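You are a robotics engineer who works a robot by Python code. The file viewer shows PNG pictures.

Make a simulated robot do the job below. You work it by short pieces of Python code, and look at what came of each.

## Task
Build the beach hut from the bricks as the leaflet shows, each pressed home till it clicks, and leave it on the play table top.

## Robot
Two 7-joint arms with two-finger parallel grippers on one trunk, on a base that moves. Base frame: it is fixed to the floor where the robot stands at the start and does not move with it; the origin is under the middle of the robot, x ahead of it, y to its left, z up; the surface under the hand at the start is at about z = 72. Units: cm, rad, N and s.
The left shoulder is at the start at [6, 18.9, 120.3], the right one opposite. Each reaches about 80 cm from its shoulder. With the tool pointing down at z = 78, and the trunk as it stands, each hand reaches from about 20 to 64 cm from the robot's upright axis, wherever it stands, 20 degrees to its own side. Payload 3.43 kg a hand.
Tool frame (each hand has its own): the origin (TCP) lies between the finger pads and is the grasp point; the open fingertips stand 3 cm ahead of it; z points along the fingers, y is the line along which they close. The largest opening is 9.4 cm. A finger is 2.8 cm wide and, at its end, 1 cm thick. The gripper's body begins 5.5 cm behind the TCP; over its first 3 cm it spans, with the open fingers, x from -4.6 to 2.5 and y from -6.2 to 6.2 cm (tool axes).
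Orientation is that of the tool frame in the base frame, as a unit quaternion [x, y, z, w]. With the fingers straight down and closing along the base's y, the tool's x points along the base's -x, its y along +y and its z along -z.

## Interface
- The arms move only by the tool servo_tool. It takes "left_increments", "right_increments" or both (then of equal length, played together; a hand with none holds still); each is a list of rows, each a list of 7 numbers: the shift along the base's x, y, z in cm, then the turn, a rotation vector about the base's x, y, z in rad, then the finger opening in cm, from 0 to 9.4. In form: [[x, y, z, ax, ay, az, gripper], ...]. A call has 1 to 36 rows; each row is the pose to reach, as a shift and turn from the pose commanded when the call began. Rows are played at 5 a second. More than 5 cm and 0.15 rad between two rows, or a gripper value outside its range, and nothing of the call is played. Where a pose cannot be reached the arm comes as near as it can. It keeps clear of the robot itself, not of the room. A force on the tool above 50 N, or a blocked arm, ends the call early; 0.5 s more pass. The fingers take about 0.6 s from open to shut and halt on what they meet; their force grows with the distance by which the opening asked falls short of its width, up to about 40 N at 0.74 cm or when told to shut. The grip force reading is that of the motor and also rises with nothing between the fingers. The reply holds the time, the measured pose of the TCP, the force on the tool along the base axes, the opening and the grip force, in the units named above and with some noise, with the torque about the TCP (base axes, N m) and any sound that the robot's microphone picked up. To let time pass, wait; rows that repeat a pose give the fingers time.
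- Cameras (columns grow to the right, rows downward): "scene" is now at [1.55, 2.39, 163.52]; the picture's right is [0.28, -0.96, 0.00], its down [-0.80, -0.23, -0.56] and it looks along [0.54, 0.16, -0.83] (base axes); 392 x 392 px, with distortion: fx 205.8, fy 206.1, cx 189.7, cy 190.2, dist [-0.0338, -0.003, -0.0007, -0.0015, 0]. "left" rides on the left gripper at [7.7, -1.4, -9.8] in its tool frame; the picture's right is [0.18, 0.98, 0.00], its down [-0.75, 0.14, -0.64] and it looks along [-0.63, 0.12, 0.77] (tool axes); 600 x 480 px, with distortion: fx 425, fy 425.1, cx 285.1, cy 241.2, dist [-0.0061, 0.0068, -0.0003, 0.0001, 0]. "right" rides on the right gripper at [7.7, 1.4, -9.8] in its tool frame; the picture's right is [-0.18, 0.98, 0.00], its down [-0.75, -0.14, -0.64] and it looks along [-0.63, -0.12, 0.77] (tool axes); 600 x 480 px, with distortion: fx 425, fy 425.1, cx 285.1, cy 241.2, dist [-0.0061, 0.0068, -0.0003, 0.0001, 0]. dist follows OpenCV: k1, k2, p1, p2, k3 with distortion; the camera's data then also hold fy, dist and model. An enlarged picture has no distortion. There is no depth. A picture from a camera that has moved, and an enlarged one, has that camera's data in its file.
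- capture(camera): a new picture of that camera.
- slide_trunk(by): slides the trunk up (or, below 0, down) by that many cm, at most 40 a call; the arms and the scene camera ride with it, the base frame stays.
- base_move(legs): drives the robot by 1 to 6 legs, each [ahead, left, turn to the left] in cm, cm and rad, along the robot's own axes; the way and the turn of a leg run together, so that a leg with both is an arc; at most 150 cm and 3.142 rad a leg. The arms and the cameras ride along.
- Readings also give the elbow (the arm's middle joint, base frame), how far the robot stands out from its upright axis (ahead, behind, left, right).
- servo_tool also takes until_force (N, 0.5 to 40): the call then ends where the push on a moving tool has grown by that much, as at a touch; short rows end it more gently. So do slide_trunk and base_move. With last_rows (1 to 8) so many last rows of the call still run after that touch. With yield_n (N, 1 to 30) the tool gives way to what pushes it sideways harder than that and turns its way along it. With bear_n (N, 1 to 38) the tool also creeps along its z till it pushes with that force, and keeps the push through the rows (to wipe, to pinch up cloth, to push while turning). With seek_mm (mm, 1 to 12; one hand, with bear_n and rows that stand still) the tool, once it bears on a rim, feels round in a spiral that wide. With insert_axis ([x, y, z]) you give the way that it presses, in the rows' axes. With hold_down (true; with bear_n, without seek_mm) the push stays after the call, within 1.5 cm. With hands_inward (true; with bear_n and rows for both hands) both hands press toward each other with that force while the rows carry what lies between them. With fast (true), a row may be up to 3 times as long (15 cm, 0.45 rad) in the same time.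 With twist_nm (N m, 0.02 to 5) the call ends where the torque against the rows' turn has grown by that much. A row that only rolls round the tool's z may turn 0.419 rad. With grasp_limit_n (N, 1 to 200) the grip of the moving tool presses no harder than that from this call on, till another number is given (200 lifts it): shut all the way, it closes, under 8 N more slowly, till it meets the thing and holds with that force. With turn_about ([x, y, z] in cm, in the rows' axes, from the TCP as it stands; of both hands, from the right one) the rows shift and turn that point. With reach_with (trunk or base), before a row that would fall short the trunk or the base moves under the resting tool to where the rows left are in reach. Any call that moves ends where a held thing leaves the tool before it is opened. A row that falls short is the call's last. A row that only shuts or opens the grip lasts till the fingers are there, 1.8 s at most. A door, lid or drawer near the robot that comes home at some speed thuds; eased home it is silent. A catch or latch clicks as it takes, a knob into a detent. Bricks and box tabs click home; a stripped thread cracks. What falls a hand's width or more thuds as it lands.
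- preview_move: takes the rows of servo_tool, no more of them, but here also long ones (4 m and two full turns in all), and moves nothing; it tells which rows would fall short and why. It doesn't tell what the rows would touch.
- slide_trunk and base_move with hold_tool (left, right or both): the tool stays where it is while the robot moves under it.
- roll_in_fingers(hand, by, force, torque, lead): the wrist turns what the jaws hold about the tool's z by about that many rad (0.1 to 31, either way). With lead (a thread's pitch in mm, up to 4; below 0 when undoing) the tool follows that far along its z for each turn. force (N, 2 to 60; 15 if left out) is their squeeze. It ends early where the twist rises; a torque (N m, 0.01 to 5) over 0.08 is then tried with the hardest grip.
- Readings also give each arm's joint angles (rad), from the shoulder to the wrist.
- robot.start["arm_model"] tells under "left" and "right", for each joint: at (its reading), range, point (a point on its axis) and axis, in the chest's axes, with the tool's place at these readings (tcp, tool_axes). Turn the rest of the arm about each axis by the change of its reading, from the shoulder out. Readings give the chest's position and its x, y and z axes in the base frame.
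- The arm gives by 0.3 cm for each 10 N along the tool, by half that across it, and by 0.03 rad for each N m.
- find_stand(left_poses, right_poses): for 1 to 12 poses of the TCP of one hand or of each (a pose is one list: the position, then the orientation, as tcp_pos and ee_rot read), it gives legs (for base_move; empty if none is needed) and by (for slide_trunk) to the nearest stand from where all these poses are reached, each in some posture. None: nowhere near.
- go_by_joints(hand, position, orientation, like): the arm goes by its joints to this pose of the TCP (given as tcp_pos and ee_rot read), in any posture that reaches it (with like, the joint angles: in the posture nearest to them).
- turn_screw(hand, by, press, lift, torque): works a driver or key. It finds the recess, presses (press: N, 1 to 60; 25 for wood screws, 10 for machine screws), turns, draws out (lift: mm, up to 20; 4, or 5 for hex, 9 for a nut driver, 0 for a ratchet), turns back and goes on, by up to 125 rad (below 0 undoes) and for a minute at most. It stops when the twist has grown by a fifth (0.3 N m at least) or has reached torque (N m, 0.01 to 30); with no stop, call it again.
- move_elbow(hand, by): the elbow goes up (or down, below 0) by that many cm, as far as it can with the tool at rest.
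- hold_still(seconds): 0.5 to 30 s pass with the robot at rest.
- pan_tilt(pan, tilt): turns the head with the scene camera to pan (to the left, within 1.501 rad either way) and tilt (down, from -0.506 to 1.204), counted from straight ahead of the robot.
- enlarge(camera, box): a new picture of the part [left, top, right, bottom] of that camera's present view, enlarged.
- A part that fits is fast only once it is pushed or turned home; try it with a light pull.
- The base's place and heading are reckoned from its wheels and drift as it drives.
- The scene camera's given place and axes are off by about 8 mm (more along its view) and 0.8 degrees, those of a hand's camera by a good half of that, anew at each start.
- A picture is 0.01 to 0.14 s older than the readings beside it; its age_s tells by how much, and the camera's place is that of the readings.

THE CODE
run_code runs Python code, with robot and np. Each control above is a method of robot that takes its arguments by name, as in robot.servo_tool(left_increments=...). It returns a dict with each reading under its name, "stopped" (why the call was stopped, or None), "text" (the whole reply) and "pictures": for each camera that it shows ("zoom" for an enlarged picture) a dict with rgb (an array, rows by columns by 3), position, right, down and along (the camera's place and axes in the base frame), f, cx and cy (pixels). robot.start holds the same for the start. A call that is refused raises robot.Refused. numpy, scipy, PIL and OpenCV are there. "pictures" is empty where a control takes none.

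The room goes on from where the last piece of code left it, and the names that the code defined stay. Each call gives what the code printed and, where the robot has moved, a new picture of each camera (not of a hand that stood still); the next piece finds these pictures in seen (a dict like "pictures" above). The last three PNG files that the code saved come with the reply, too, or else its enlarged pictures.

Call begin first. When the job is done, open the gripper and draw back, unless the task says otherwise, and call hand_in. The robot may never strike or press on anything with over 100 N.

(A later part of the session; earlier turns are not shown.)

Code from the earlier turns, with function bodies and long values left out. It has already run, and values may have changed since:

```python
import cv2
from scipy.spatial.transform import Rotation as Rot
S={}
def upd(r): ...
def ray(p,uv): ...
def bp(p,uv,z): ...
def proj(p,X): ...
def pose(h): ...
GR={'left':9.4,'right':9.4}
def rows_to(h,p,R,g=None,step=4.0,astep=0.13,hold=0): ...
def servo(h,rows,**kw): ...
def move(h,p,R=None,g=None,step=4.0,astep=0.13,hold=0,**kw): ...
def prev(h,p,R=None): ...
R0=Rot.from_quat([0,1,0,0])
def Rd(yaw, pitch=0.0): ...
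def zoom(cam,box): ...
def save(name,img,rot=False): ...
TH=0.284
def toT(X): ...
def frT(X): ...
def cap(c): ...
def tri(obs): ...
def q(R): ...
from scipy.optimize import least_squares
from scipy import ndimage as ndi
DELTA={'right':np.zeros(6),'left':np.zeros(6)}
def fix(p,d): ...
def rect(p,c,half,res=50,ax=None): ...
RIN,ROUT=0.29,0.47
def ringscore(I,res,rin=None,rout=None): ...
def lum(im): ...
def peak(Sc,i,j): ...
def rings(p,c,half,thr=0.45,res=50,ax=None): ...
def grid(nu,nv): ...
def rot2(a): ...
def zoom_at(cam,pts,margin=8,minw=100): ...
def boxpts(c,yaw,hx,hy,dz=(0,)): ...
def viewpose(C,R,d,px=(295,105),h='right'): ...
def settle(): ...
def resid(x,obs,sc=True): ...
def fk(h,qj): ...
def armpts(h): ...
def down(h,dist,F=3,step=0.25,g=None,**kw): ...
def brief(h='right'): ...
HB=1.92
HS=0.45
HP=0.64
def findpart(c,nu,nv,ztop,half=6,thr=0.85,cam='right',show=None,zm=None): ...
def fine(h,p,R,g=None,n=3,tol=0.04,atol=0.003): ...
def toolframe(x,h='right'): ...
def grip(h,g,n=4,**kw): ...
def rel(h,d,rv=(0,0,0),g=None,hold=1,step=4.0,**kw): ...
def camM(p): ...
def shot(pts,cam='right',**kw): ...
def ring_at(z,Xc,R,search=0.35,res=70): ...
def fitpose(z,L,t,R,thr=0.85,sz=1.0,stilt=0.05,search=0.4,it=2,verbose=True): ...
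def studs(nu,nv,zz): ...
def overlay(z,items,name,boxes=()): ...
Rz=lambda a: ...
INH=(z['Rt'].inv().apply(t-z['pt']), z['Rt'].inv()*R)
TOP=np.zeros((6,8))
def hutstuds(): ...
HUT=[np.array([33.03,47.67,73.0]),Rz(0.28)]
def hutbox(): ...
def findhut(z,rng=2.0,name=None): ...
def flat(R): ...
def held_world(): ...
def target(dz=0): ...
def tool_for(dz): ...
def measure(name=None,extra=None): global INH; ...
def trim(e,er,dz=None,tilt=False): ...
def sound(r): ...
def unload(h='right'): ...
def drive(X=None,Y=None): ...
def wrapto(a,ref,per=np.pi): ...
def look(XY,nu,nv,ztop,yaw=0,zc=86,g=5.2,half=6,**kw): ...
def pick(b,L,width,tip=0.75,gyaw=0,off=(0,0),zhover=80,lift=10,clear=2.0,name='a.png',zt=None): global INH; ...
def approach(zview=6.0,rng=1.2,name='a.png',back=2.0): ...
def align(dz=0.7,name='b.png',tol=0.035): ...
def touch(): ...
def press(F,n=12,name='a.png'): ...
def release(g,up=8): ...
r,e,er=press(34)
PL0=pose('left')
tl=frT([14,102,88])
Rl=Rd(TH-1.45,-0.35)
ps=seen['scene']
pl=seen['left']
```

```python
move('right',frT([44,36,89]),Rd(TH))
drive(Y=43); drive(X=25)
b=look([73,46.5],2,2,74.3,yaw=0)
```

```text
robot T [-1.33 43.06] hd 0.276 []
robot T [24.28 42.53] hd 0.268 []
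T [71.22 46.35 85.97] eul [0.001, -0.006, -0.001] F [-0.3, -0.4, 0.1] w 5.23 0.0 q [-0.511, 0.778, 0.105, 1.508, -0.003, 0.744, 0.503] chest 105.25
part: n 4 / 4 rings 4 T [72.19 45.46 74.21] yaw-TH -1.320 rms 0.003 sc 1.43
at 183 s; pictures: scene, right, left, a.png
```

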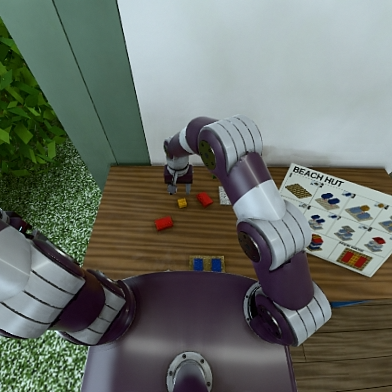

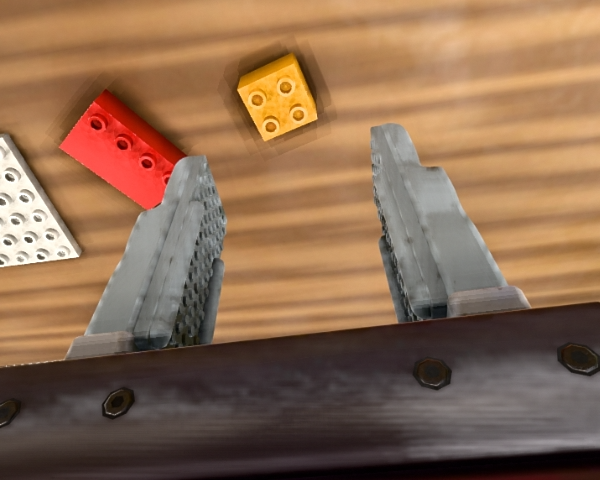

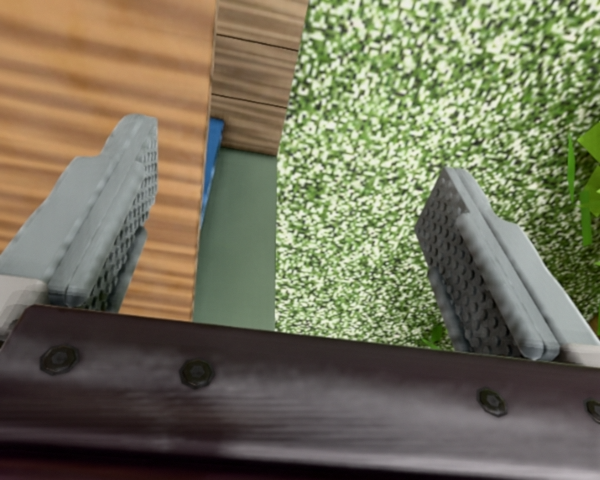

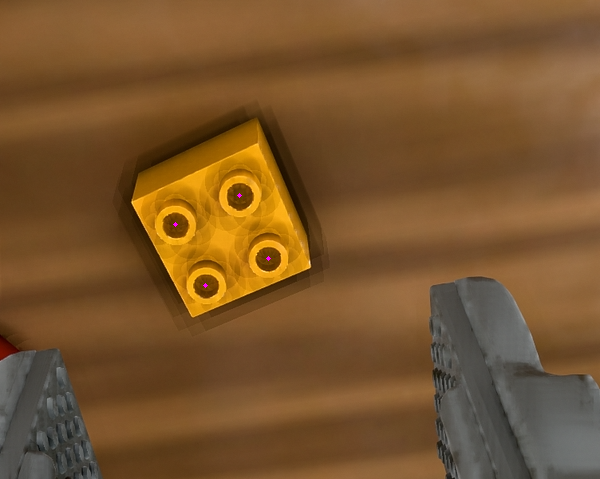

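```python
b[3]=wrapto(b[3],TH,np.pi/2)
pick(b,studs(2,2,0),3.18,clear=1.6,lift=12,name='c.png')
drive(X=-2); 
JOB=dict(at=[1.6,0,HB],yaw=-np.pi/2,L=studs(2,2,0),h=HB,stilt=0.012)
p,R=tool_for(9); print(prev('right',p,R)); approach(zview=7,rng=1.6)
```

```text
fit n 4/4 rms 0.003 max 0.004 minsc 1.08
T [72.21 45.5  75.87] eul [0.253, -0.004, -0.001] F [-0.5, -0.3, 0.2] w 4.82 0.1 q [-0.485, 0.991, 0.171, 1.393, 0.0, 0.583, 0.222] chest 105.28
fit n 4/4 rms 0.006 max 0.009 minsc 0.94
before grip [ 0.03 -0.24  1.72]
T [72.25 45.47 75.89] eul [0.253, 0.001, 0.002] F [-0.4, 0.2, 0.3] w 3.04 40.3 q [-0.482, 0.995, 0.169, 1.389, 0.009, 0.59, 0.211] chest 105.28
fit n 4/4 rms 0.002 max 0.003 minsc 0.90
inhand [-0.12 -0.17  1.86] [-0.001, 0.044, -0.018] 3.04
robot T [-2.54 42.91] hd 0.266 []
every row is in reach
T [46.55 38.33 83.68] eul [-1.591, -0.001, -0.004] F [-0.4, -0.4, -0.7] w 3.04 39.7 q [-0.337, 0.756, 0.194, 1.522, 0.0, 0.674, 1.915] chest 105.4
hut match 15.8 of 48, shift [0.11 0.22] turn -0.015 next 10.9
fit n 15/48 rms 0.003 max 0.007 minsc 0.86
hut T [45.01 36.39 72.87] [-0.0118, -0.0066, -0.0046]
at 200 s; pictures: scene, right, left, c.png, a.png
```

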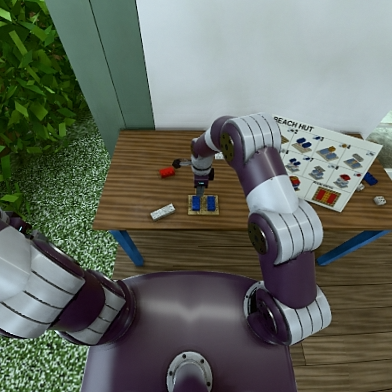

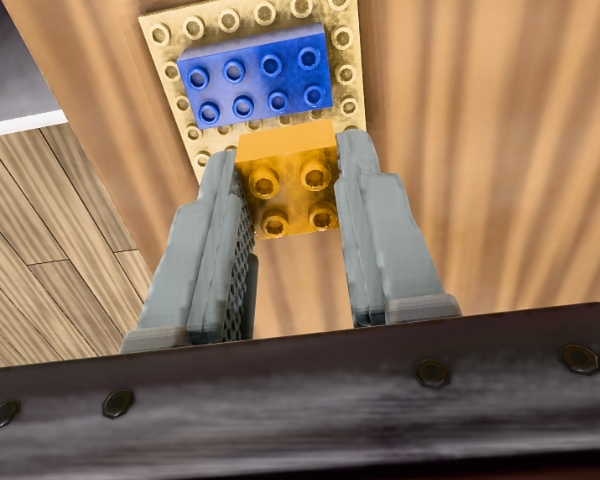

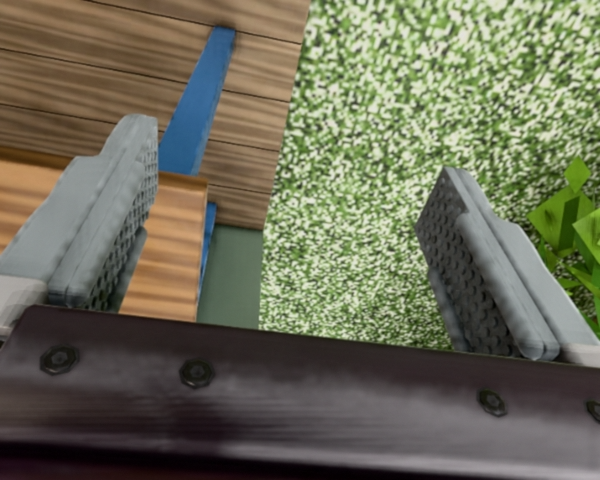

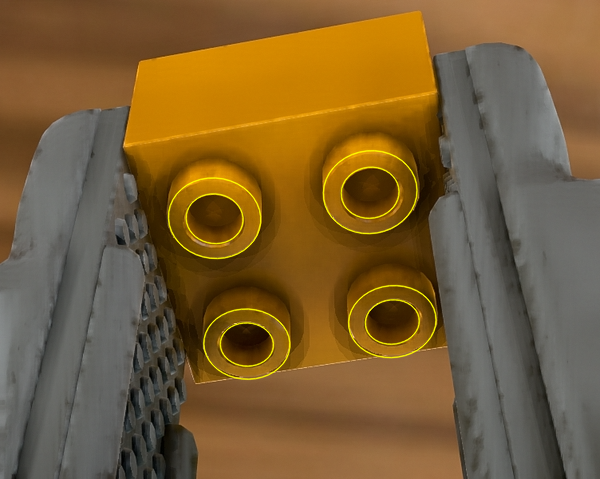

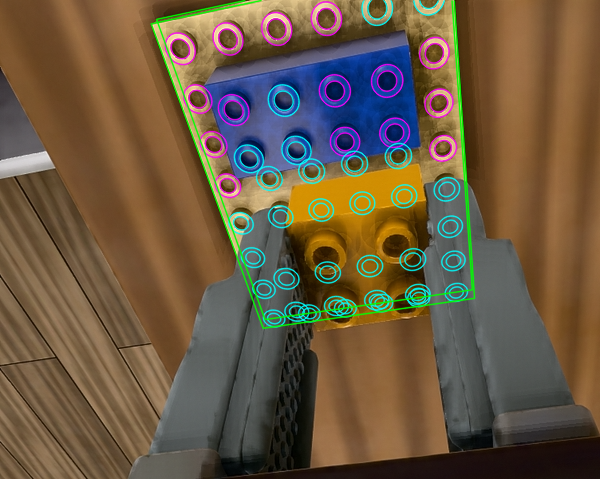

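```python
def edge_obs(z,segs,t,R,srch=0.15,ns=14):
    im=np.log(ndi.gaussian_filter(z['rgb'].astype(np.float32),(1,1,0))+15); out=[]
    for k,(a,b_) in enumerate(segs):
        a=np.array(a,float);b_=np.array(b_,float)
        A,B=proj(z,t+R.apply([a,b_])); d=(B-A)/np.linalg.norm(B-A); n=np.array([-d[1],d[0]])
        for s in np.linspace(0,1,ns):
            l=a+(b_-a)*s; W=t+R.apply(l); u=proj(z,W)[0]; pxcm=z['f']/np.linalg.norm(W-z['position'])
            o=np.arange(-srch*pxcm,srch*pxcm,0.5); prof=0
            if not(8<u[0]<im.shape[1]-8 and 8<u[1]<im.shape[0]-8): continue
            for tt in(-4,-2,0,2,4):
                P_=u+o[:,None]*n+tt*d; prof=prof+np.stack([ndi.map_coordinates(im[...,c],[P_[:,1],P_[:,0]],order=1,mode='nearest') for c in range(3)],1)/5
            g=np.linalg.norm(prof[3:]-prof[:-3],axis=1); i=g.argmax()
            if g[i]<0.035 or i in(0,len(g)-1): continue
            j=slice(max(0,i-3),i+4); w=np.clip(g[j]-0.6*g[i],0,None); oo=((o[3:]+o[:-3])/2)[j]@w/w.sum()
            out.append((k,s,u+oo*n,n,pxcm))
    return out
def boxsegs(hx,hy,h,hs=HS,m=0.25):
    # tool-aligned part frame: -x faces the camera
    return [([-hx,-hy+m,-hs],[-hx,hy-m,-hs]),([-hx,-hy+m,-hs-h],[-hx,hy-m,-hs-h]),([hx,-hy+m+0.1,-hs],[hx,hy-m-0.3,-hs]),
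            ([-hx,-hy,-hs-h+0.1],[-hx,-hy,-hs-h+0.7]),([-hx,hy,-hs-h+0.1],[-hx,hy,-hs-h+0.7])]
def fitheld(z,L,segf,t,R,par=(),free=False,thr=0.8,stilt=0.05,it=3,verbose=True):
    par=np.array(par,float); Rr=flat(R)
    for k in range(it):
        o=[ring_at(z,w,R,0.3 if k==0 else 0.15) for w in t+R.apply(L)]; sc=np.array([a[1] for a in o]); ok=sc>thr
        uv=proj(z,np.array([a[0] for a in o])[ok]) if ok.any() else np.zeros((0,2))
        E=edge_obs(z,segf(*par),t,R,srch=0.2 if k==0 else 0.1)
        ks=np.array([e[0] for e in E]); ss=np.array([e[1] for e in E]); U=np.array([e[2] for e in E]); N=np.array([e[3] for e in E]); PX=np.array([e[4] for e in E])
        def f(x):
            Rx=Rot.from_rotvec(x[3:6])*Rr; W=x[:3]+Rx.apply(L[ok]) if ok.any() else np.zeros((0,3))
            e=((proj(z,W)-uv)/z['f']*np.linalg.norm(W-z['position'],axis=1)[:,None]).ravel()/0.008 if ok.any() else []
            sg=np.array(segf(*(x[6:] if free else par)),float); l=sg[ks,0]+(sg[ks,1]-sg[ks,0])*ss[:,None]
            e2=((proj(z,x[:3]+Rx.apply(l))-U)*N).sum(1)/PX/0.012
            return np.r_[e2,e,x[3:5]/stilt]
        so=least_squares(f,np.r_[t,(R*Rr.inv()).as_rotvec(),par if free else []],loss='cauchy',f_scale=1.0)
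        t=so.x[:3]; R=Rot.from_rotvec(so.x[3:6])*Rr
        if free: par=so.x[6:]
    e2=so.fun[:len(E)]*0.012
    if verbose: print('held: rings %d edge med'%ok.sum(),[round(float(np.median(e2[ks==k])),3) for k in np.unique(ks)],'ring rms %.3f'%(np.std(so.fun[len(E):-2])*.008 if ok.any() else 0),np.round(par,3).tolist())
    return t,R,U
def showheld(z,L,segs,t,R,U,name):
    im=np.ascontiguousarray(z['rgb']).copy(); a=np.linspace(0,2*np.pi,40)
    for l in L:
        for rr in (RIN,ROUT): cv2.polylines(im,[np.int32(proj(z,t+R.apply(l+np.c_[rr*np.cos(a),rr*np.sin(a),0*a]))*16)],True,(0,255,255),1,cv2.LINE_AA,4)
    for s in segs: cv2.polylines(im,[np.int32(proj(z,t+R.apply(np.array(s,float)))*16)],False,(0,255,0),1,cv2.LINE_AA,4)
    for u in U: cv2.circle(im,(int(u[0]*16),int(u[1]*16)),24,(255,0,255),-1,cv2.LINE_AA,4)
    save(name,im)
th,Rh=held_world(); L=JOB['L']; zh=shot(th+Rh.apply([[sx*1.7,sy*1.7,zz] for sx in(-1,1) for sy in(-1,1) for zz in(0,-2.4)]),margin=8)
for free,segf,par in((False,lambda:boxsegs(1.585,1.585,HB),()),(True,lambda a,hs:boxsegs(a,a,HB,hs),(1.585,0.45))):
    t,R,U=fitheld(zh,L,segf,th,flat(Rh),par,free)
    print(zh['Rt'].inv().apply(t-zh['pt']),np.round((R.inv()*zh['Rt']*R0.inv()).as_rotvec(),4).tolist())
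    if not free: showheld(zh,L,segf(),t,R,U,'a.png')
```

```text
held: rings 4 edge med [-0.002, -0.004, 0.007, -0.003, 0.003] ring rms 0.009 []
[-0.14 -0.17  1.88] [-0.0044, 0.011, -0.0135]
held: rings 4 edge med [-0.002, -0.003, 0.005, -0.002, 0.003] ring rms 0.012 [1.592, 0.462]
[-0.17 -0.18  1.91] [-0.0037, 0.0099, -0.0133]
at 200 s; pictures: a.png
```

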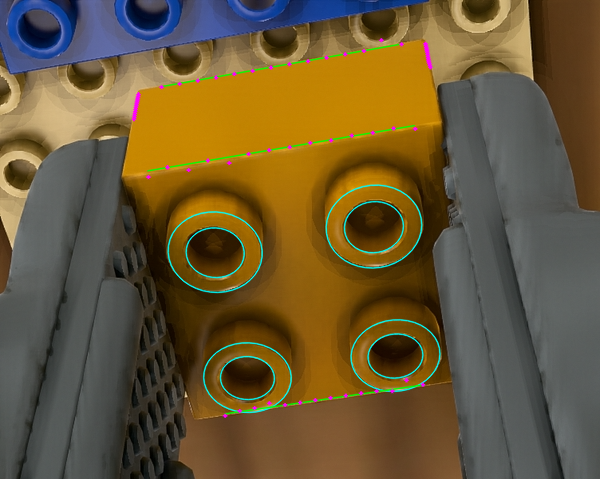

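```python
rel('right',[0,0,0]+Rd(TH-np.pi/2).apply([3.5,0,0])+[0,0,-1]); settle()
tb=HUT[0]+HUT[1].apply([0,3.2,HB]); Rb=flat(HUT[1])*Rz(-np.pi/2); Lb=studs(4,2,0)
p,R=pose('right'); rel('right',Rd(TH-np.pi/2).apply([-4.5,0,0])); settle()
zb=shot(tb+Rb.apply([[sx*1.7,sy*3.3,zz] for sx in(-1,1) for sy in(-1,1) for zz in(0,-2.4)]),margin=8)
tb,Rb,ok=fitpose(zb,Lb,tb,Rb,thr=0.7)
sf=lambda cx,cy,hs,h:boxsegs(1.6-cx,3.2-cy,h,hs)+[([-1.3,3.2-cy,-hs],[1.3,3.2-cy,-hs]),([-1.3,-3.2+cy,-hs],[1.3,-3.2+cy,-hs])]
t,R,U=fitheld(zb,Lb,lambda c,hs:sf(c,c,hs,HB),tb,Rb,(0.015,0.45),True,thr=0.7)
showheld(zb,Lb,sf(0.015,0.015,0.45,HB),t,R,U,'a.png')
```

```text
fit n 7/8 rms 0.002 max 0.005 minsc 0.79
held: rings 7 edge med [-0.0, -0.003, 0.002, -0.003, 0.004, 0.004, 0.002] ring rms 0.004 [0.026, 0.416]
at 203 s; pictures: scene, right, a.png
```

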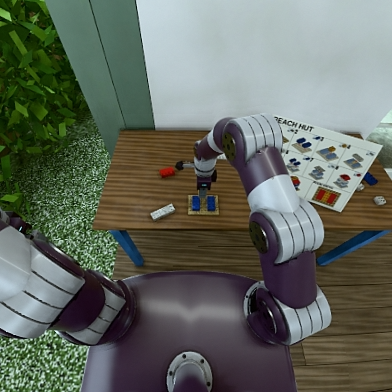

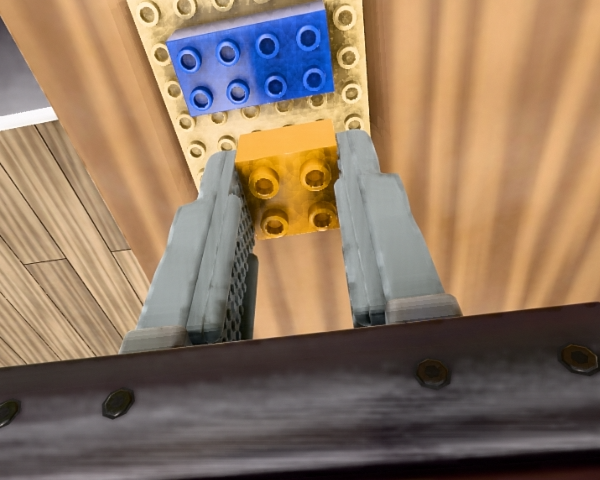

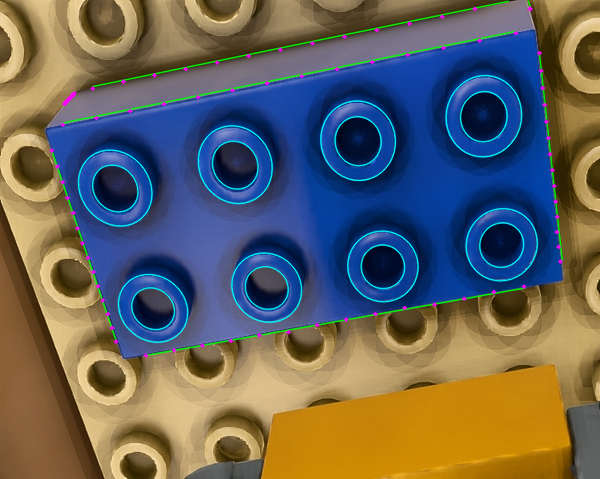

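```python
CL=0.025; HS=0.44
def measure(name=None,hname=None,thr=0.85):
    global INH
    th,Rh=held_world(); L=JOB['L']; segs=JOB['segs']
    pts=np.r_[th+Rh.apply(L*1.3),HUT[0]+HUT[1].apply(hutstuds())]
    pc=fix(cap('right'),DELTA['right']); uv=proj(pc,pts); vis=(uv[:,1]>5)&(uv[:,1]<300)&(uv[:,0]>5)&(uv[:,0]<595)
    z=shot(pts[vis],margin=18)
    zh=shot(th+Rh.apply(np.r_[np.array(segs,float).reshape(-1,3),L+[.6,.6,0],L-[.6,.6,0]]),margin=10)
    t1,R1,U=fitheld(zh,L,lambda:segs,zh['pt']+zh['Rt'].apply(INH[0]),zh['Rt']*INH[1],it=2)
    if hname: showheld(zh,L,segs,t1,R1,U,hname)
    INH=(zh['Rt'].inv().apply(t1-zh['pt']),zh['Rt'].inv()*R1)
    t1,R1=z['pt']+z['Rt'].apply(INH[0]),z['Rt']*INH[1]
    LH=hutstuds(); t2,R2,ok2=fitpose(z,LH,HUT[0],flat(HUT[1]),sz=0.3,stilt=0.008,thr=thr)
    HUT[0],HUT[1]=t2,R2
    hb=JOB['h']+HS
    bot=R2.inv().apply(t1+R1.apply([0,0,-hb])-t2); want=np.array(JOB['at'])-[0,0,hb]
    e=bot-want; er=(R2.inv()*R1*Rz(-JOB['yaw'])).as_rotvec()
    print('err',np.round(e,3).tolist(),'rot',np.round(er,4).tolist(),'inhand',np.round(INH[0],2).tolist(),'hut',np.round(toT(t2),2).tolist(),np.round(R2.as_euler('ZYX')-[TH,0,0],3).tolist())
    if name: overlay(z,[(LH[ok2],t2,R2,(255,0,255)),(L,t1,R1,(255,255,0))],name,[((4.78,6.38,-HS,-HS-HP),t2,R2,(0,255,0))])
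    return e,er
def align(dz=0.7,name='b.png',tol=0.035):
    p,R=tool_for(dz+2.0); r=move('right',p,R,step=2); settle(); measure()
    p,R=tool_for(dz+0.4); r=move('right',p,R,step=0.7,until_force=4); assert not r['stopped']; settle()
    e,er=measure(name)
    for i in range(5):
        if np.hypot(e[0],e[1])<tol and abs(er[2])<0.005 and e[2]<dz+0.15: break
        trim(e,er,dz); e,er=measure(name)
    brief(); return e,er
JOB['segs']=boxsegs(1.6-CL,1.6-CL,HB,HS)
e,er=align(dz=2.3,tol=0.03)
```

```text
held: rings 3 edge med [-0.001, -0.009, 0.005, -0.004, 0.012] ring rms 0.025 []
fit n 16/48 rms 0.003 max 0.007 minsc 0.87
err [0.125, -0.137, 4.348] rot [0.0225, -0.0164, 0.0035] inhand [-0.12, -0.17, 1.78] hut [45.01, 36.52, 72.77] [-0.011, -0.007, -0.003]
held: rings 3 edge med [-0.002, 0.003, -0.001, 0.001, -0.001] ring rms 0.029 []
fit n 16/48 rms 0.003 max 0.009 minsc 1.04
err [0.166, 0.113, 2.831] rot [0.0264, -0.0175, 0.0013] inhand [-0.08, -0.16, 1.71] hut [44.9, 36.51, 72.82] [-0.011, -0.007, -0.007]
held: rings 3 edge med [-0.003, 0.001, -0.001, -0.022, 0.0] ring rms 0.026 []
fit n 15/48 rms 0.002 max 0.005 minsc 1.05
err [-0.006, -0.018, 2.311] rot [0.0265, -0.014, -0.0024] inhand [-0.08, -0.16, 1.7] hut [45.04, 36.54, 72.81] [-0.011, -0.006, -0.006]
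T [46.78 36.49 78.82] eul [-1.608, 0.003, 0.0] F [1.0, 0.2, -0.1] w 3.04 40.0 q [-0.293, 0.833, 0.248, 1.497, 0.007, 0.56, 1.883] chest 105.4
at 207 s; pictures: scene, right, b.png
```

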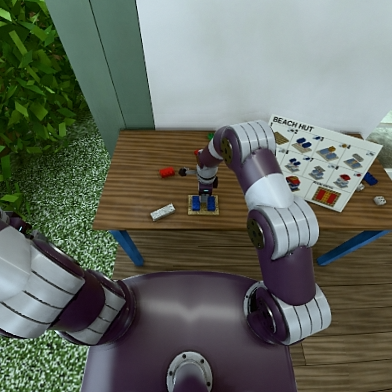

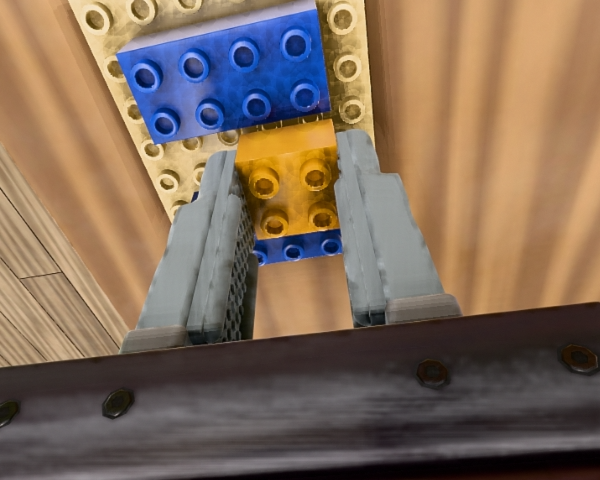

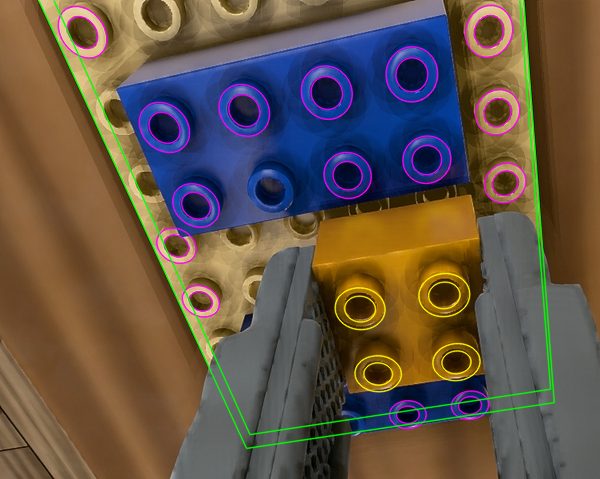

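```python
e,er=measure(hname='a.png')
th,Rh=held_world(); zh=shot(th+Rh.apply([[sx*1.7,sy*1.7,zz] for sx in(-1,1) for sy in(-1,1) for zz in(0,-2.6)]),margin=8); save('b.png',zh['rgb'])
```

```text
held: rings 3 edge med [-0.004, 0.001, -0.001, -0.022, 0.0] ring rms 0.026 []
fit n 15/48 rms 0.002 max 0.005 minsc 1.05
err [-0.006, -0.017, 2.314] rot [0.0258, -0.0141, -0.0022] inhand [-0.08, -0.16, 1.7] hut [45.04, 36.54, 72.81] [-0.011, -0.006, -0.006]
at 207 s; pictures: a.png, b.png
```

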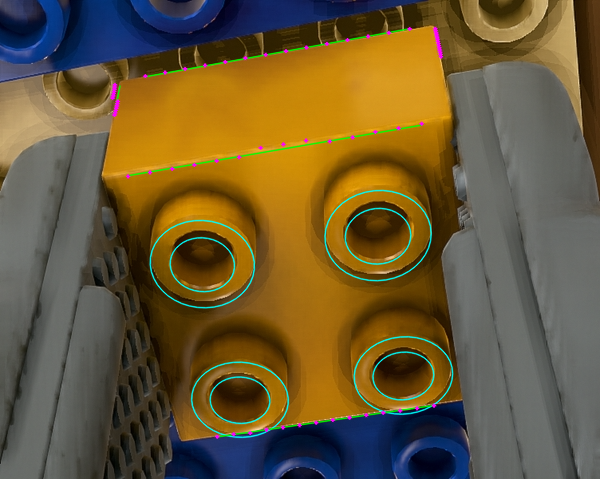

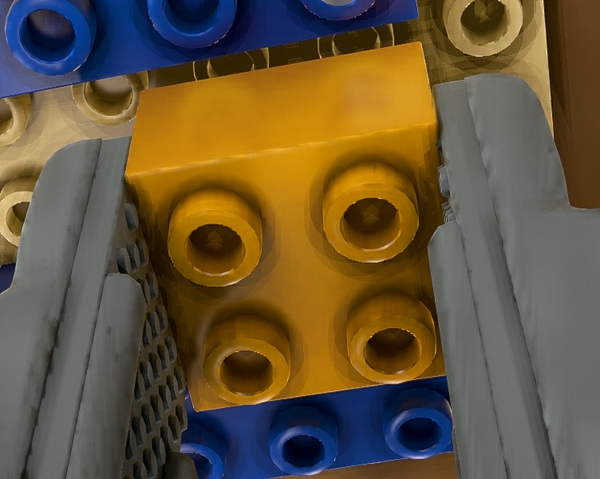

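```python
def boxsegs(hx,hy,h,hs=HS,m=0.25):
    return [([-hx,-hy+m,-hs-h],[-hx,hy-m,-hs-h]),([hx,-hy+m+0.1,-hs],[hx,hy-m-0.3,-hs]),
            ([-hx,-hy,-hs-h+0.1],[-hx,-hy,-hs-h+0.7]),([-hx,hy,-hs-h+0.1],[-hx,hy,-hs-h+0.7])]
def rep(t,R): print('   top',np.round(zh['Rt'].inv().apply(t-zh['pt']),3).tolist(),'bottom',np.round(zh['Rt'].inv().apply(t+R.apply([0,0,-2.36])-zh['pt']),3).tolist(),np.round((R.inv()*zh['Rt']*R0.inv()).as_rotvec(),4).tolist())
L=JOB['L']
for st in (0.05,0.008):
    t,R,ok=fitpose(zh,L,th,flat(Rh),stilt=st,thr=0.6); rep(t,R)
    for c in (0.015,0.03):
        t,R,U=fitheld(zh,L,lambda:boxsegs(1.6-c,1.6-c,HB,HS),th,flat(Rh),stilt=st,thr=0.6); rep(t,R)
showheld(zh,L,boxsegs(1.6-c,1.6-c,HB,HS),t,R,U,'a.png')
```

```text
fit n 4/4 rms 0.002 max 0.003 minsc 0.80
   top [-0.085, -0.169, 1.803] bottom [-0.153, -0.156, 4.162] [-0.0054, 0.029, -0.0156]
held: rings 4 edge med [-0.001, 0.001, -0.036, 0.002] ring rms 0.004 []
   top [-0.044, -0.162, 1.742] bottom [-0.093, -0.147, 4.102] [-0.0064, 0.0206, -0.0133]
held: rings 4 edge med [0.0, -0.001, -0.049, 0.001] ring rms 0.009 []
   top [0.006, -0.148, 1.664] bottom [-0.043, -0.135, 4.024] [-0.0055, 0.0209, -0.0133]
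fit n 4/4 rms 0.004 max 0.006 minsc 0.80
   top [-0.058, -0.165, 1.763] bottom [-0.092, -0.164, 4.123] [-0.0006, 0.0142, -0.0132]
held: rings 4 edge med [-0.002, 0.001, -0.034, 0.002] ring rms 0.005 []
   top [-0.043, -0.161, 1.74] bottom [-0.09, -0.151, 4.099] [-0.0039, 0.0198, -0.0115]
held: rings 4 edge med [-0.001, -0.001, -0.047, 0.001] ring rms 0.009 []
   top [0.006, -0.148, 1.664] bottom [-0.042, -0.137, 4.023] [-0.0045, 0.0204, -0.0125]
at 207 s; pictures: a.png
```

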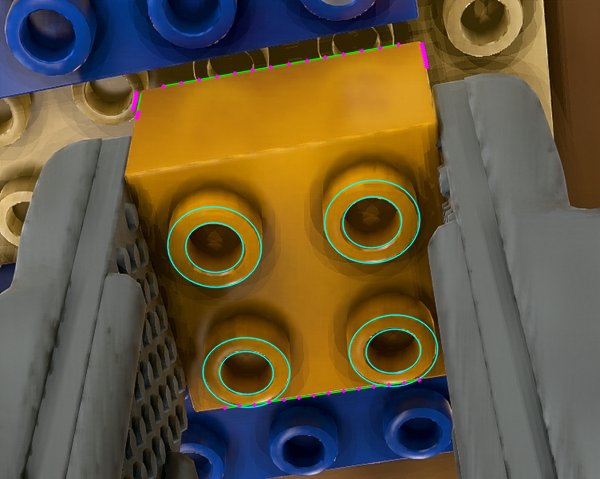

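```python
CL=0.015; JOB['segs']=boxsegs(1.6-CL,1.6-CL,HB,HS)
_fh=fitheld
def fitheld(z,L,segf,t,R,**kw):
    kw.setdefault('thr',0.6); kw.setdefault('stilt',0.015); return _fh(z,L,segf,t,R,**kw)
e,er=measure()
for i in range(4):
    if np.hypot(e[0],e[1])<0.025 and e[2]<2.2: break
    trim(e,er,2.1); e,er=measure()
r=down('right',1.2,F=3,step=0.08); settle(); brief(); print(S['right_torque']); e,er=measure('a.png')
```

```text
held: rings 4 edge med [-0.001, 0.0, -0.04, 0.001] ring rms 0.005 []
fit n 15/48 rms 0.002 max 0.005 minsc 1.05
err [-0.034, -0.072, 2.261] rot [-0.0082, -0.0026, -0.0115] inhand [-0.05, -0.16, 1.75] hut [45.04, 36.54, 72.81] [-0.011, -0.006, -0.006]
held: rings 4 edge med [0.002, -0.001, 0.056, -0.001] ring rms 0.017 []
fit n 15/48 rms 0.002 max 0.004 minsc 0.99
err [0.041, 0.152, 2.209] rot [0.0027, 0.0043, -0.0028] inhand [0.07, -0.17, 1.57] hut [45.0, 36.63, 72.9] [-0.012, -0.006, -0.007]
held: rings 4 edge med [-0.003, 0.002, -0.004, 0.003] ring rms 0.005 []
fit n 16/48 rms 0.004 max 0.013 minsc 0.89
err [-0.073, -0.122, 1.953] rot [-0.0102, 0.0027, -0.0022] inhand [-0.05, -0.16, 1.75] hut [44.99, 36.47, 72.85] [-0.009, -0.007, -0.006]
held: rings 4 edge med [-0.003, 0.002, -0.002, 0.002] ring rms 0.005 []
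fit n 15/48 rms 0.003 max 0.006 minsc 1.03
err [0.038, -0.017, 2.112] rot [-0.01, 0.0016, -0.0016] inhand [-0.05, -0.16, 1.75] hut [44.87, 36.53, 72.84] [-0.011, -0.005, -0.005]
held: rings 4 edge med [-0.002, 0.002, -0.003, 0.002] ring rms 0.005 []
fit n 15/48 rms 0.002 max 0.006 minsc 1.06
err [0.018, -0.041, 2.124] rot [-0.0104, 0.0017, 0.008] inhand [-0.05, -0.16, 1.75] hut [44.97, 36.53, 72.97] [-0.01, -0.005, -0.007]
STOPPED: stopped in row 6 (right hand): the force on the tool changed by as much as was asked; the commanded pose now lies on the row's line, as far along as the tool got
T [46.67 36.66 78.35] eul [-1.588, 0.002, -0.004] F [0.6, 0.2, 0.4] w 3.04 39.9 q [-0.295, 0.841, 0.25, 1.489, 0.005, 0.56, 1.866] chest 105.4
[0.02, 0.04, 0.04]
held: rings 4 edge med [0.01, -0.002, 0.007, -0.003] ring rms 0.007 []
fit n 15/48 rms 0.002 max 0.004 minsc 1.01
err [-0.042, 0.027, 1.95] rot [-0.0058, -0.0051, 0.0131] inhand [-0.02, -0.16, 1.71] hut [44.93, 36.44, 72.86] [-0.013, -0.007, -0.007]
at 214 s; pictures: scene, right, a.png
```

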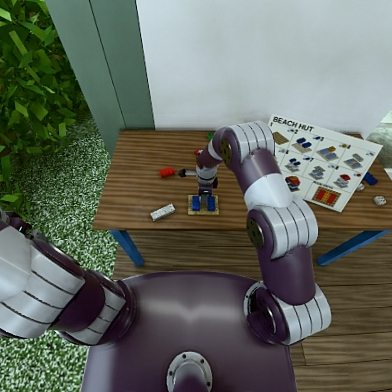

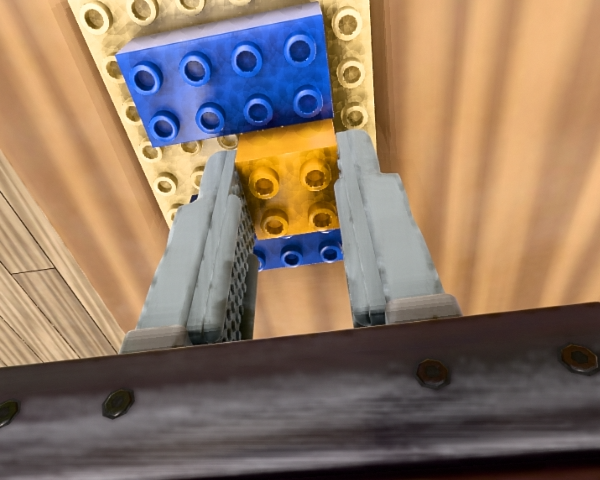

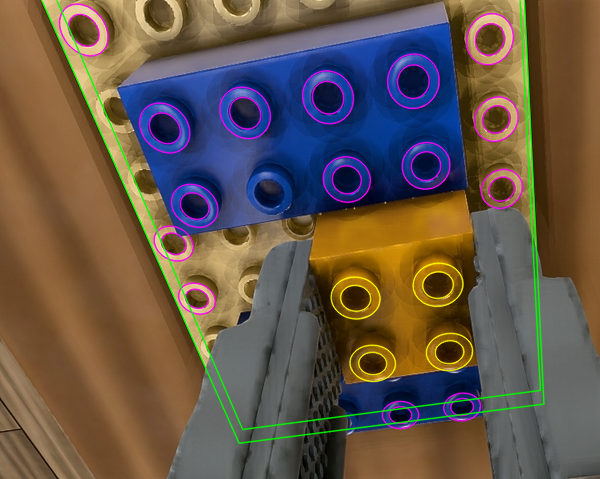

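```python
z=zoom('right',[232,85,342,173]); save('a.png',z['rgb'])
z=zoom('right',[232,190,352,286]); save('b.png',z['rgb'])
```

```text
at 214 s; pictures: a.png, b.png
```

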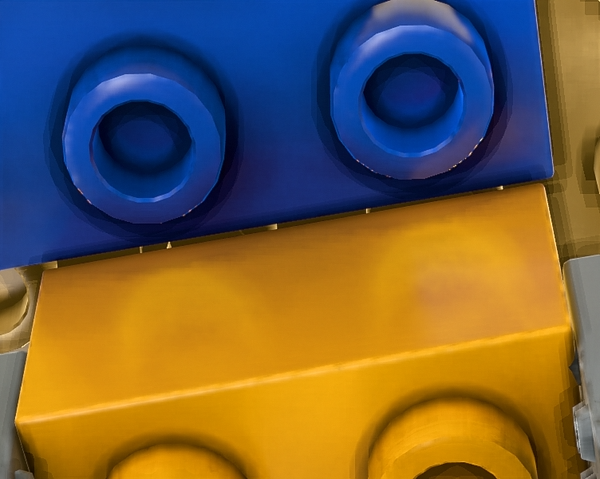

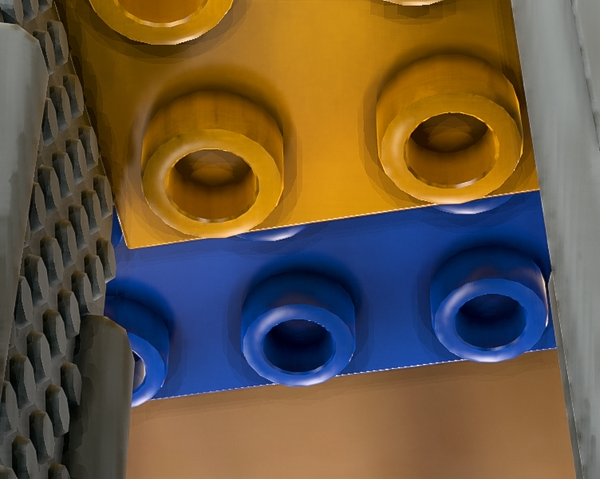

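```python
rel('right',[0,0,0.08],(0,0,-0.010),hold=2); settle(); e,er=measure()
r=servo('right',[[0,0,0,0,0,0,0]]*8,bear_n=5); print(sound(r)); brief(); print(S['right_torque']); e,er=measure()
z=zoom('right',[232,85,342,173]); save('a.png',z['rgb'])
```

```text
held: rings 4 edge med [-0.0, -0.001, 0.033, 0.0] ring rms 0.015 []
fit n 16/48 rms 0.002 max 0.006 minsc 0.88
err [-0.09, 0.102, 2.087] rot [0.0002, 0.007, -0.0034] inhand [0.07, -0.17, 1.58] hut [44.91, 36.44, 72.85] [-0.01, -0.006, -0.005]
[]
T [46.61 36.56 77.01] eul [-1.594, 0.002, -0.001] F [0.3, 0.3, 0.3] w 3.03 39.8 q [-0.297, 0.874, 0.258, 1.471, 0.003, 0.539, 1.874] chest 105.4
[0.0, -0.03, -0.03]
held: rings 4 edge med [-0.022, 0.002, -0.01, 0.002] ring rms 0.046 []
fit n 18/48 rms 0.003 max 0.009 minsc 0.94
err [0.035, 0.005, 0.569] rot [0.0011, -0.0005, -0.0015] inhand [-0.0, -0.07, 1.66] hut [44.93, 36.54, 72.78] [-0.01, -0.008, -0.005]
at 217 s; pictures: scene, right, a.png
```

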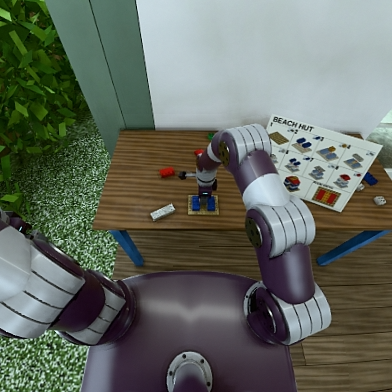

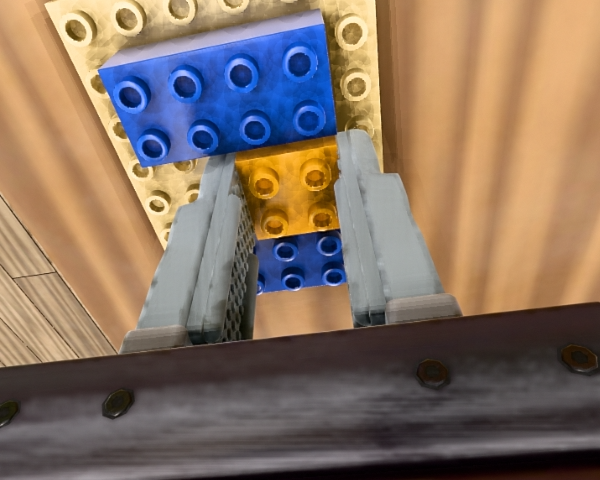

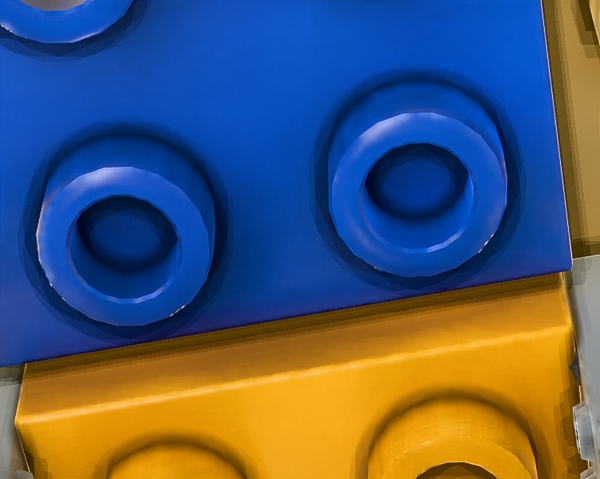

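```python
_fh2=fitheld
def fitheld(z,L,segf,t,R,**kw):
    if JOB.get('ringonly'):
        t,R,ok=fitpose(z,L,t,R,sz=JOB.get('sz',0.05),stilt=0.004,thr=0.6,search=0.3); return t,R,np.zeros((0,2))
    return _fh2(z,L,segf,t,R,**kw)
INH=(np.array([-0.05,-0.16,1.75]),R0.inv()*Rot.from_rotvec([-0.004,0.015,-0.012]).inv())
JOB['ringonly']=True
e,er=measure(hname='b.png')
if abs(e[0])>0.03: trim([e[0],0,0],[0,0,0]); e,er=measure()
r,e,er=press(8,8)
assert np.hypot(e[0],e[1])<0.1
r,e,er=press(26,10)
```

```text
fit n 4/4 rms 0.002 max 0.003 minsc 0.68
fit n 18/48 rms 0.004 max 0.009 minsc 0.93
err [-0.075, -0.061, 0.484] rot [-0.0085, 0.0052, -0.0032] inhand [-0.05, -0.16, 1.75] hut [44.93, 36.54, 72.78] [-0.011, -0.007, -0.005]
fit n 4/4 rms 0.002 max 0.004 minsc 0.68
fit n 18/48 rms 0.003 max 0.007 minsc 0.89
err [-0.004, -0.005, 0.51] rot [-0.0093, 0.0052, -0.0027] inhand [-0.04, -0.16, 1.74] hut [45.15, 36.54, 72.85] [-0.01, -0.009, -0.007]
press 8 []
T [46.77 36.63 76.8 ] eul [-1.594, 0.0, 0.0] F [-1.1, -0.7, 6.3] w 3.03 39.5 q [-0.297, 0.885, 0.258, 1.461, 0.003, 0.538, 1.874] chest 105.23
fit n 4/4 rms 0.002 max 0.003 minsc 0.71
fit n 18/48 rms 0.003 max 0.008 minsc 0.90
err [-0.001, -0.048, 0.271] rot [-0.0101, 0.0035, -0.0023] inhand [-0.04, -0.16, 1.74] hut [44.98, 36.61, 72.9] [-0.011, -0.007, -0.007]
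press 26 ['heard: click']
T [46.85 36.67 76.55] eul [-1.594, -0.0, 0.003] F [-3.4, -3.1, 27.5] w 3.03 39.8 q [-0.297, 0.897, 0.258, 1.449, -0.002, 0.536, 1.881] chest 105.25
fit n 4/4 rms 0.001 max 0.001 minsc 0.73
fit n 18/48 rms 0.004 max 0.014 minsc 0.87
err [-0.004, -0.047, -0.027] rot [-0.0121, 0.0009, -0.0033] inhand [-0.05, -0.17, 1.75] hut [45.07, 36.71, 72.88] [-0.01, -0.008, -0.007]
at 223 s; pictures: scene, right, b.png, a.png
```

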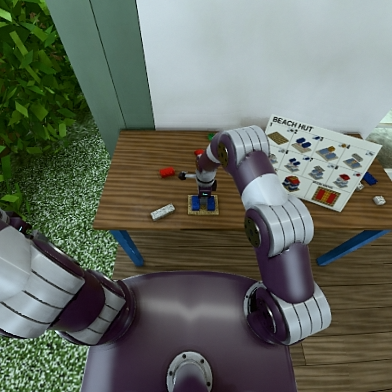

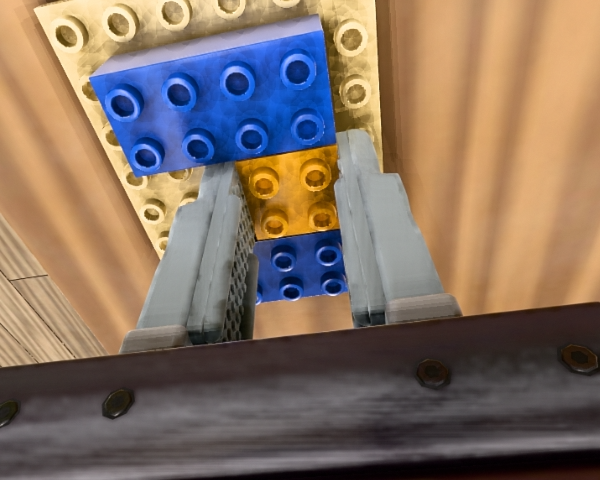

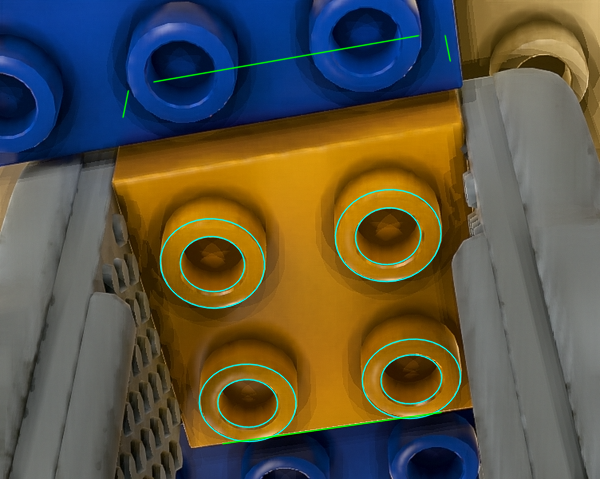

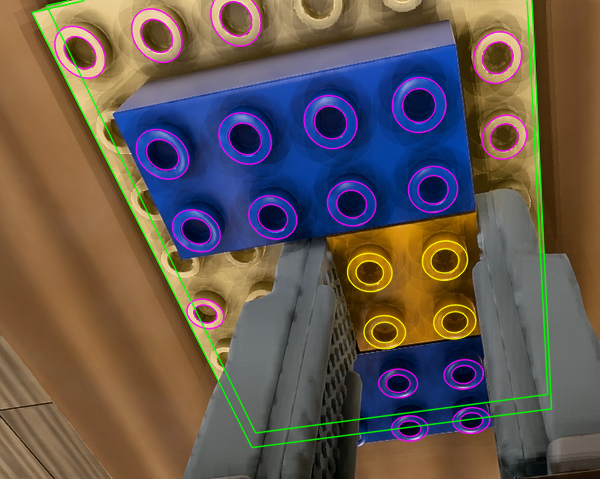

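```python
release(4.0,up=10); TOP[3:5,3:5]=HB
b=look([41.5,54.5],2,6,74.3,yaw=-1.1,half=7)
```

```text
unloaded 3.66
T [40.68 56.14 86.  ] eul [-1.099, -0.002, -0.004] F [1.3, -0.4, 0.2] w 5.24 0.1 q [-0.726, 0.819, 0.154, 1.339, -0.002, 0.833, 1.813] chest 105.21
part: n 12 / 12 rings 12 T [41.03 53.31 74.21] yaw-TH -1.066 rms 0.004 sc 1.32
at 233 s; pictures: scene, right, a.png
```

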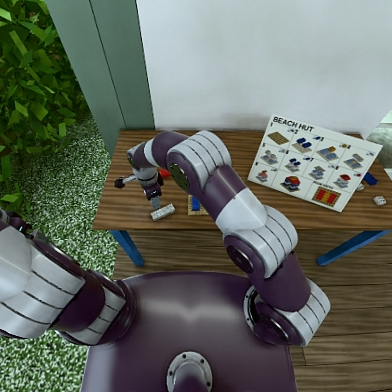

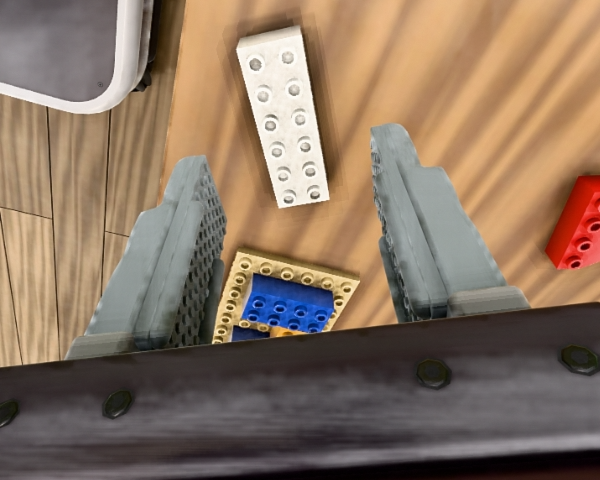

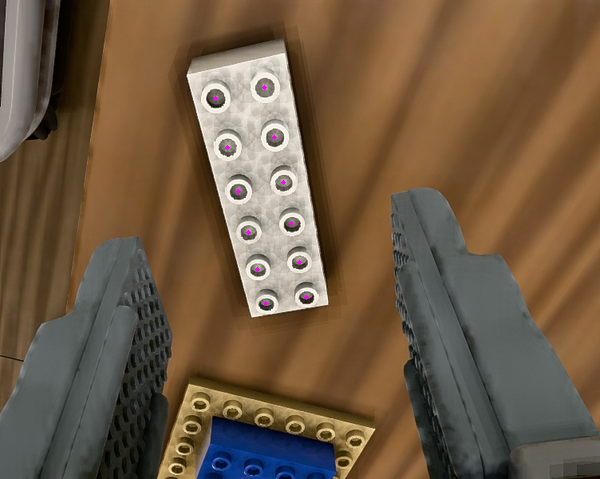

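```python
pick(b,studs(2,6,0),3.18,tip=0.35,lift=10,name='c.png')
JOB=dict(at=[1.6,0,2*HB],yaw=-np.pi/2,L=studs(2,6,0),h=HB,segs=boxsegs(4.8-CL,1.6-CL,HB,HS),ringonly=True,sz=0.2)
approach(zview=6,rng=0.8); e,er=align()
```

```text
fit n 12/12 rms 0.002 max 0.005 minsc 1.19
T [41.14 53.47 75.53] eul [-1.068, -0.0, 0.004] F [0.0, 0.7, -0.1] w 5.24 0.2 q [-0.677, 0.977, 0.248, 1.307, 0.0, 0.604, 1.731] chest 105.21
fit n 12/12 rms 0.002 max 0.007 minsc 1.09
before grip [ 0.02 -0.13  1.33]
T [41.18 53.49 75.46] eul [-1.066, 0.0, 0.0] F [-0.2, -0.7, -0.4] w 3.05 40.0 q [-0.675, 0.977, 0.248, 1.306, 0.0, 0.607, 1.731] chest 105.21
fit n 12/12 rms 0.003 max 0.010 minsc 0.95
inhand [ 0.07 -0.17  1.33] [-0.006, 0.008, -0.008] 3.05
T [46.65 38.69 84.14] eul [-1.588, -0.003, -0.0] F [-1.2, 0.1, -0.1] w 3.05 40.5 q [-0.342, 0.721, 0.257, 1.473, -0.003, 0.689, 1.92] chest 105.21
hut match 11.0 of 48, shift [ 0.16 -0.03] turn 0.000 next 0.0
fit n 12/48 rms 0.004 max 0.010 minsc 0.90
hut T [45.21 36.63 72.84] [-0.0112, -0.0059, -0.0036]
fit n 12/12 rms 0.004 max 0.012 minsc 0.83
fit n 8/48 rms 0.002 max 0.005 minsc 0.95
err [0.227, 0.017, 2.603] rot [-0.0054, -0.0018, 0.0057] inhand [0.07, -0.17, 1.32] hut [45.07, 36.56, 72.74] [-0.013, -0.007, -0.004]
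fit n 12/12 rms 0.003 max 0.007 minsc 0.84
fit n 7/48 rms 0.002 max 0.004 minsc 1.04
err [-0.102, -0.107, 0.985] rot [0.0022, -0.0001, -0.0041] inhand [0.07, -0.17, 1.33] hut [45.11, 36.62, 72.85] [-0.011, -0.005, -0.005]
fit n 12/12 rms 0.004 max 0.009 minsc 0.82
fit n 9/48 rms 0.003 max 0.010 minsc 0.87
err [-0.023, -0.02, 0.708] rot [0.003, 0.0008, -0.0041] inhand [0.07, -0.17, 1.32] hut [45.14, 36.48, 72.85] [-0.013, -0.006, -0.006]
T [46.83 36.49 78.7 ] eul [-1.597, 0.007, -0.0] F [-0.1, 0.4, 0.6] w 3.05 40.1 q [-0.291, 0.808, 0.307, 1.449, 0.01, 0.574, 1.868] chest 105.21
at 250 s; pictures: scene, right, c.png, a.png, b.png
```

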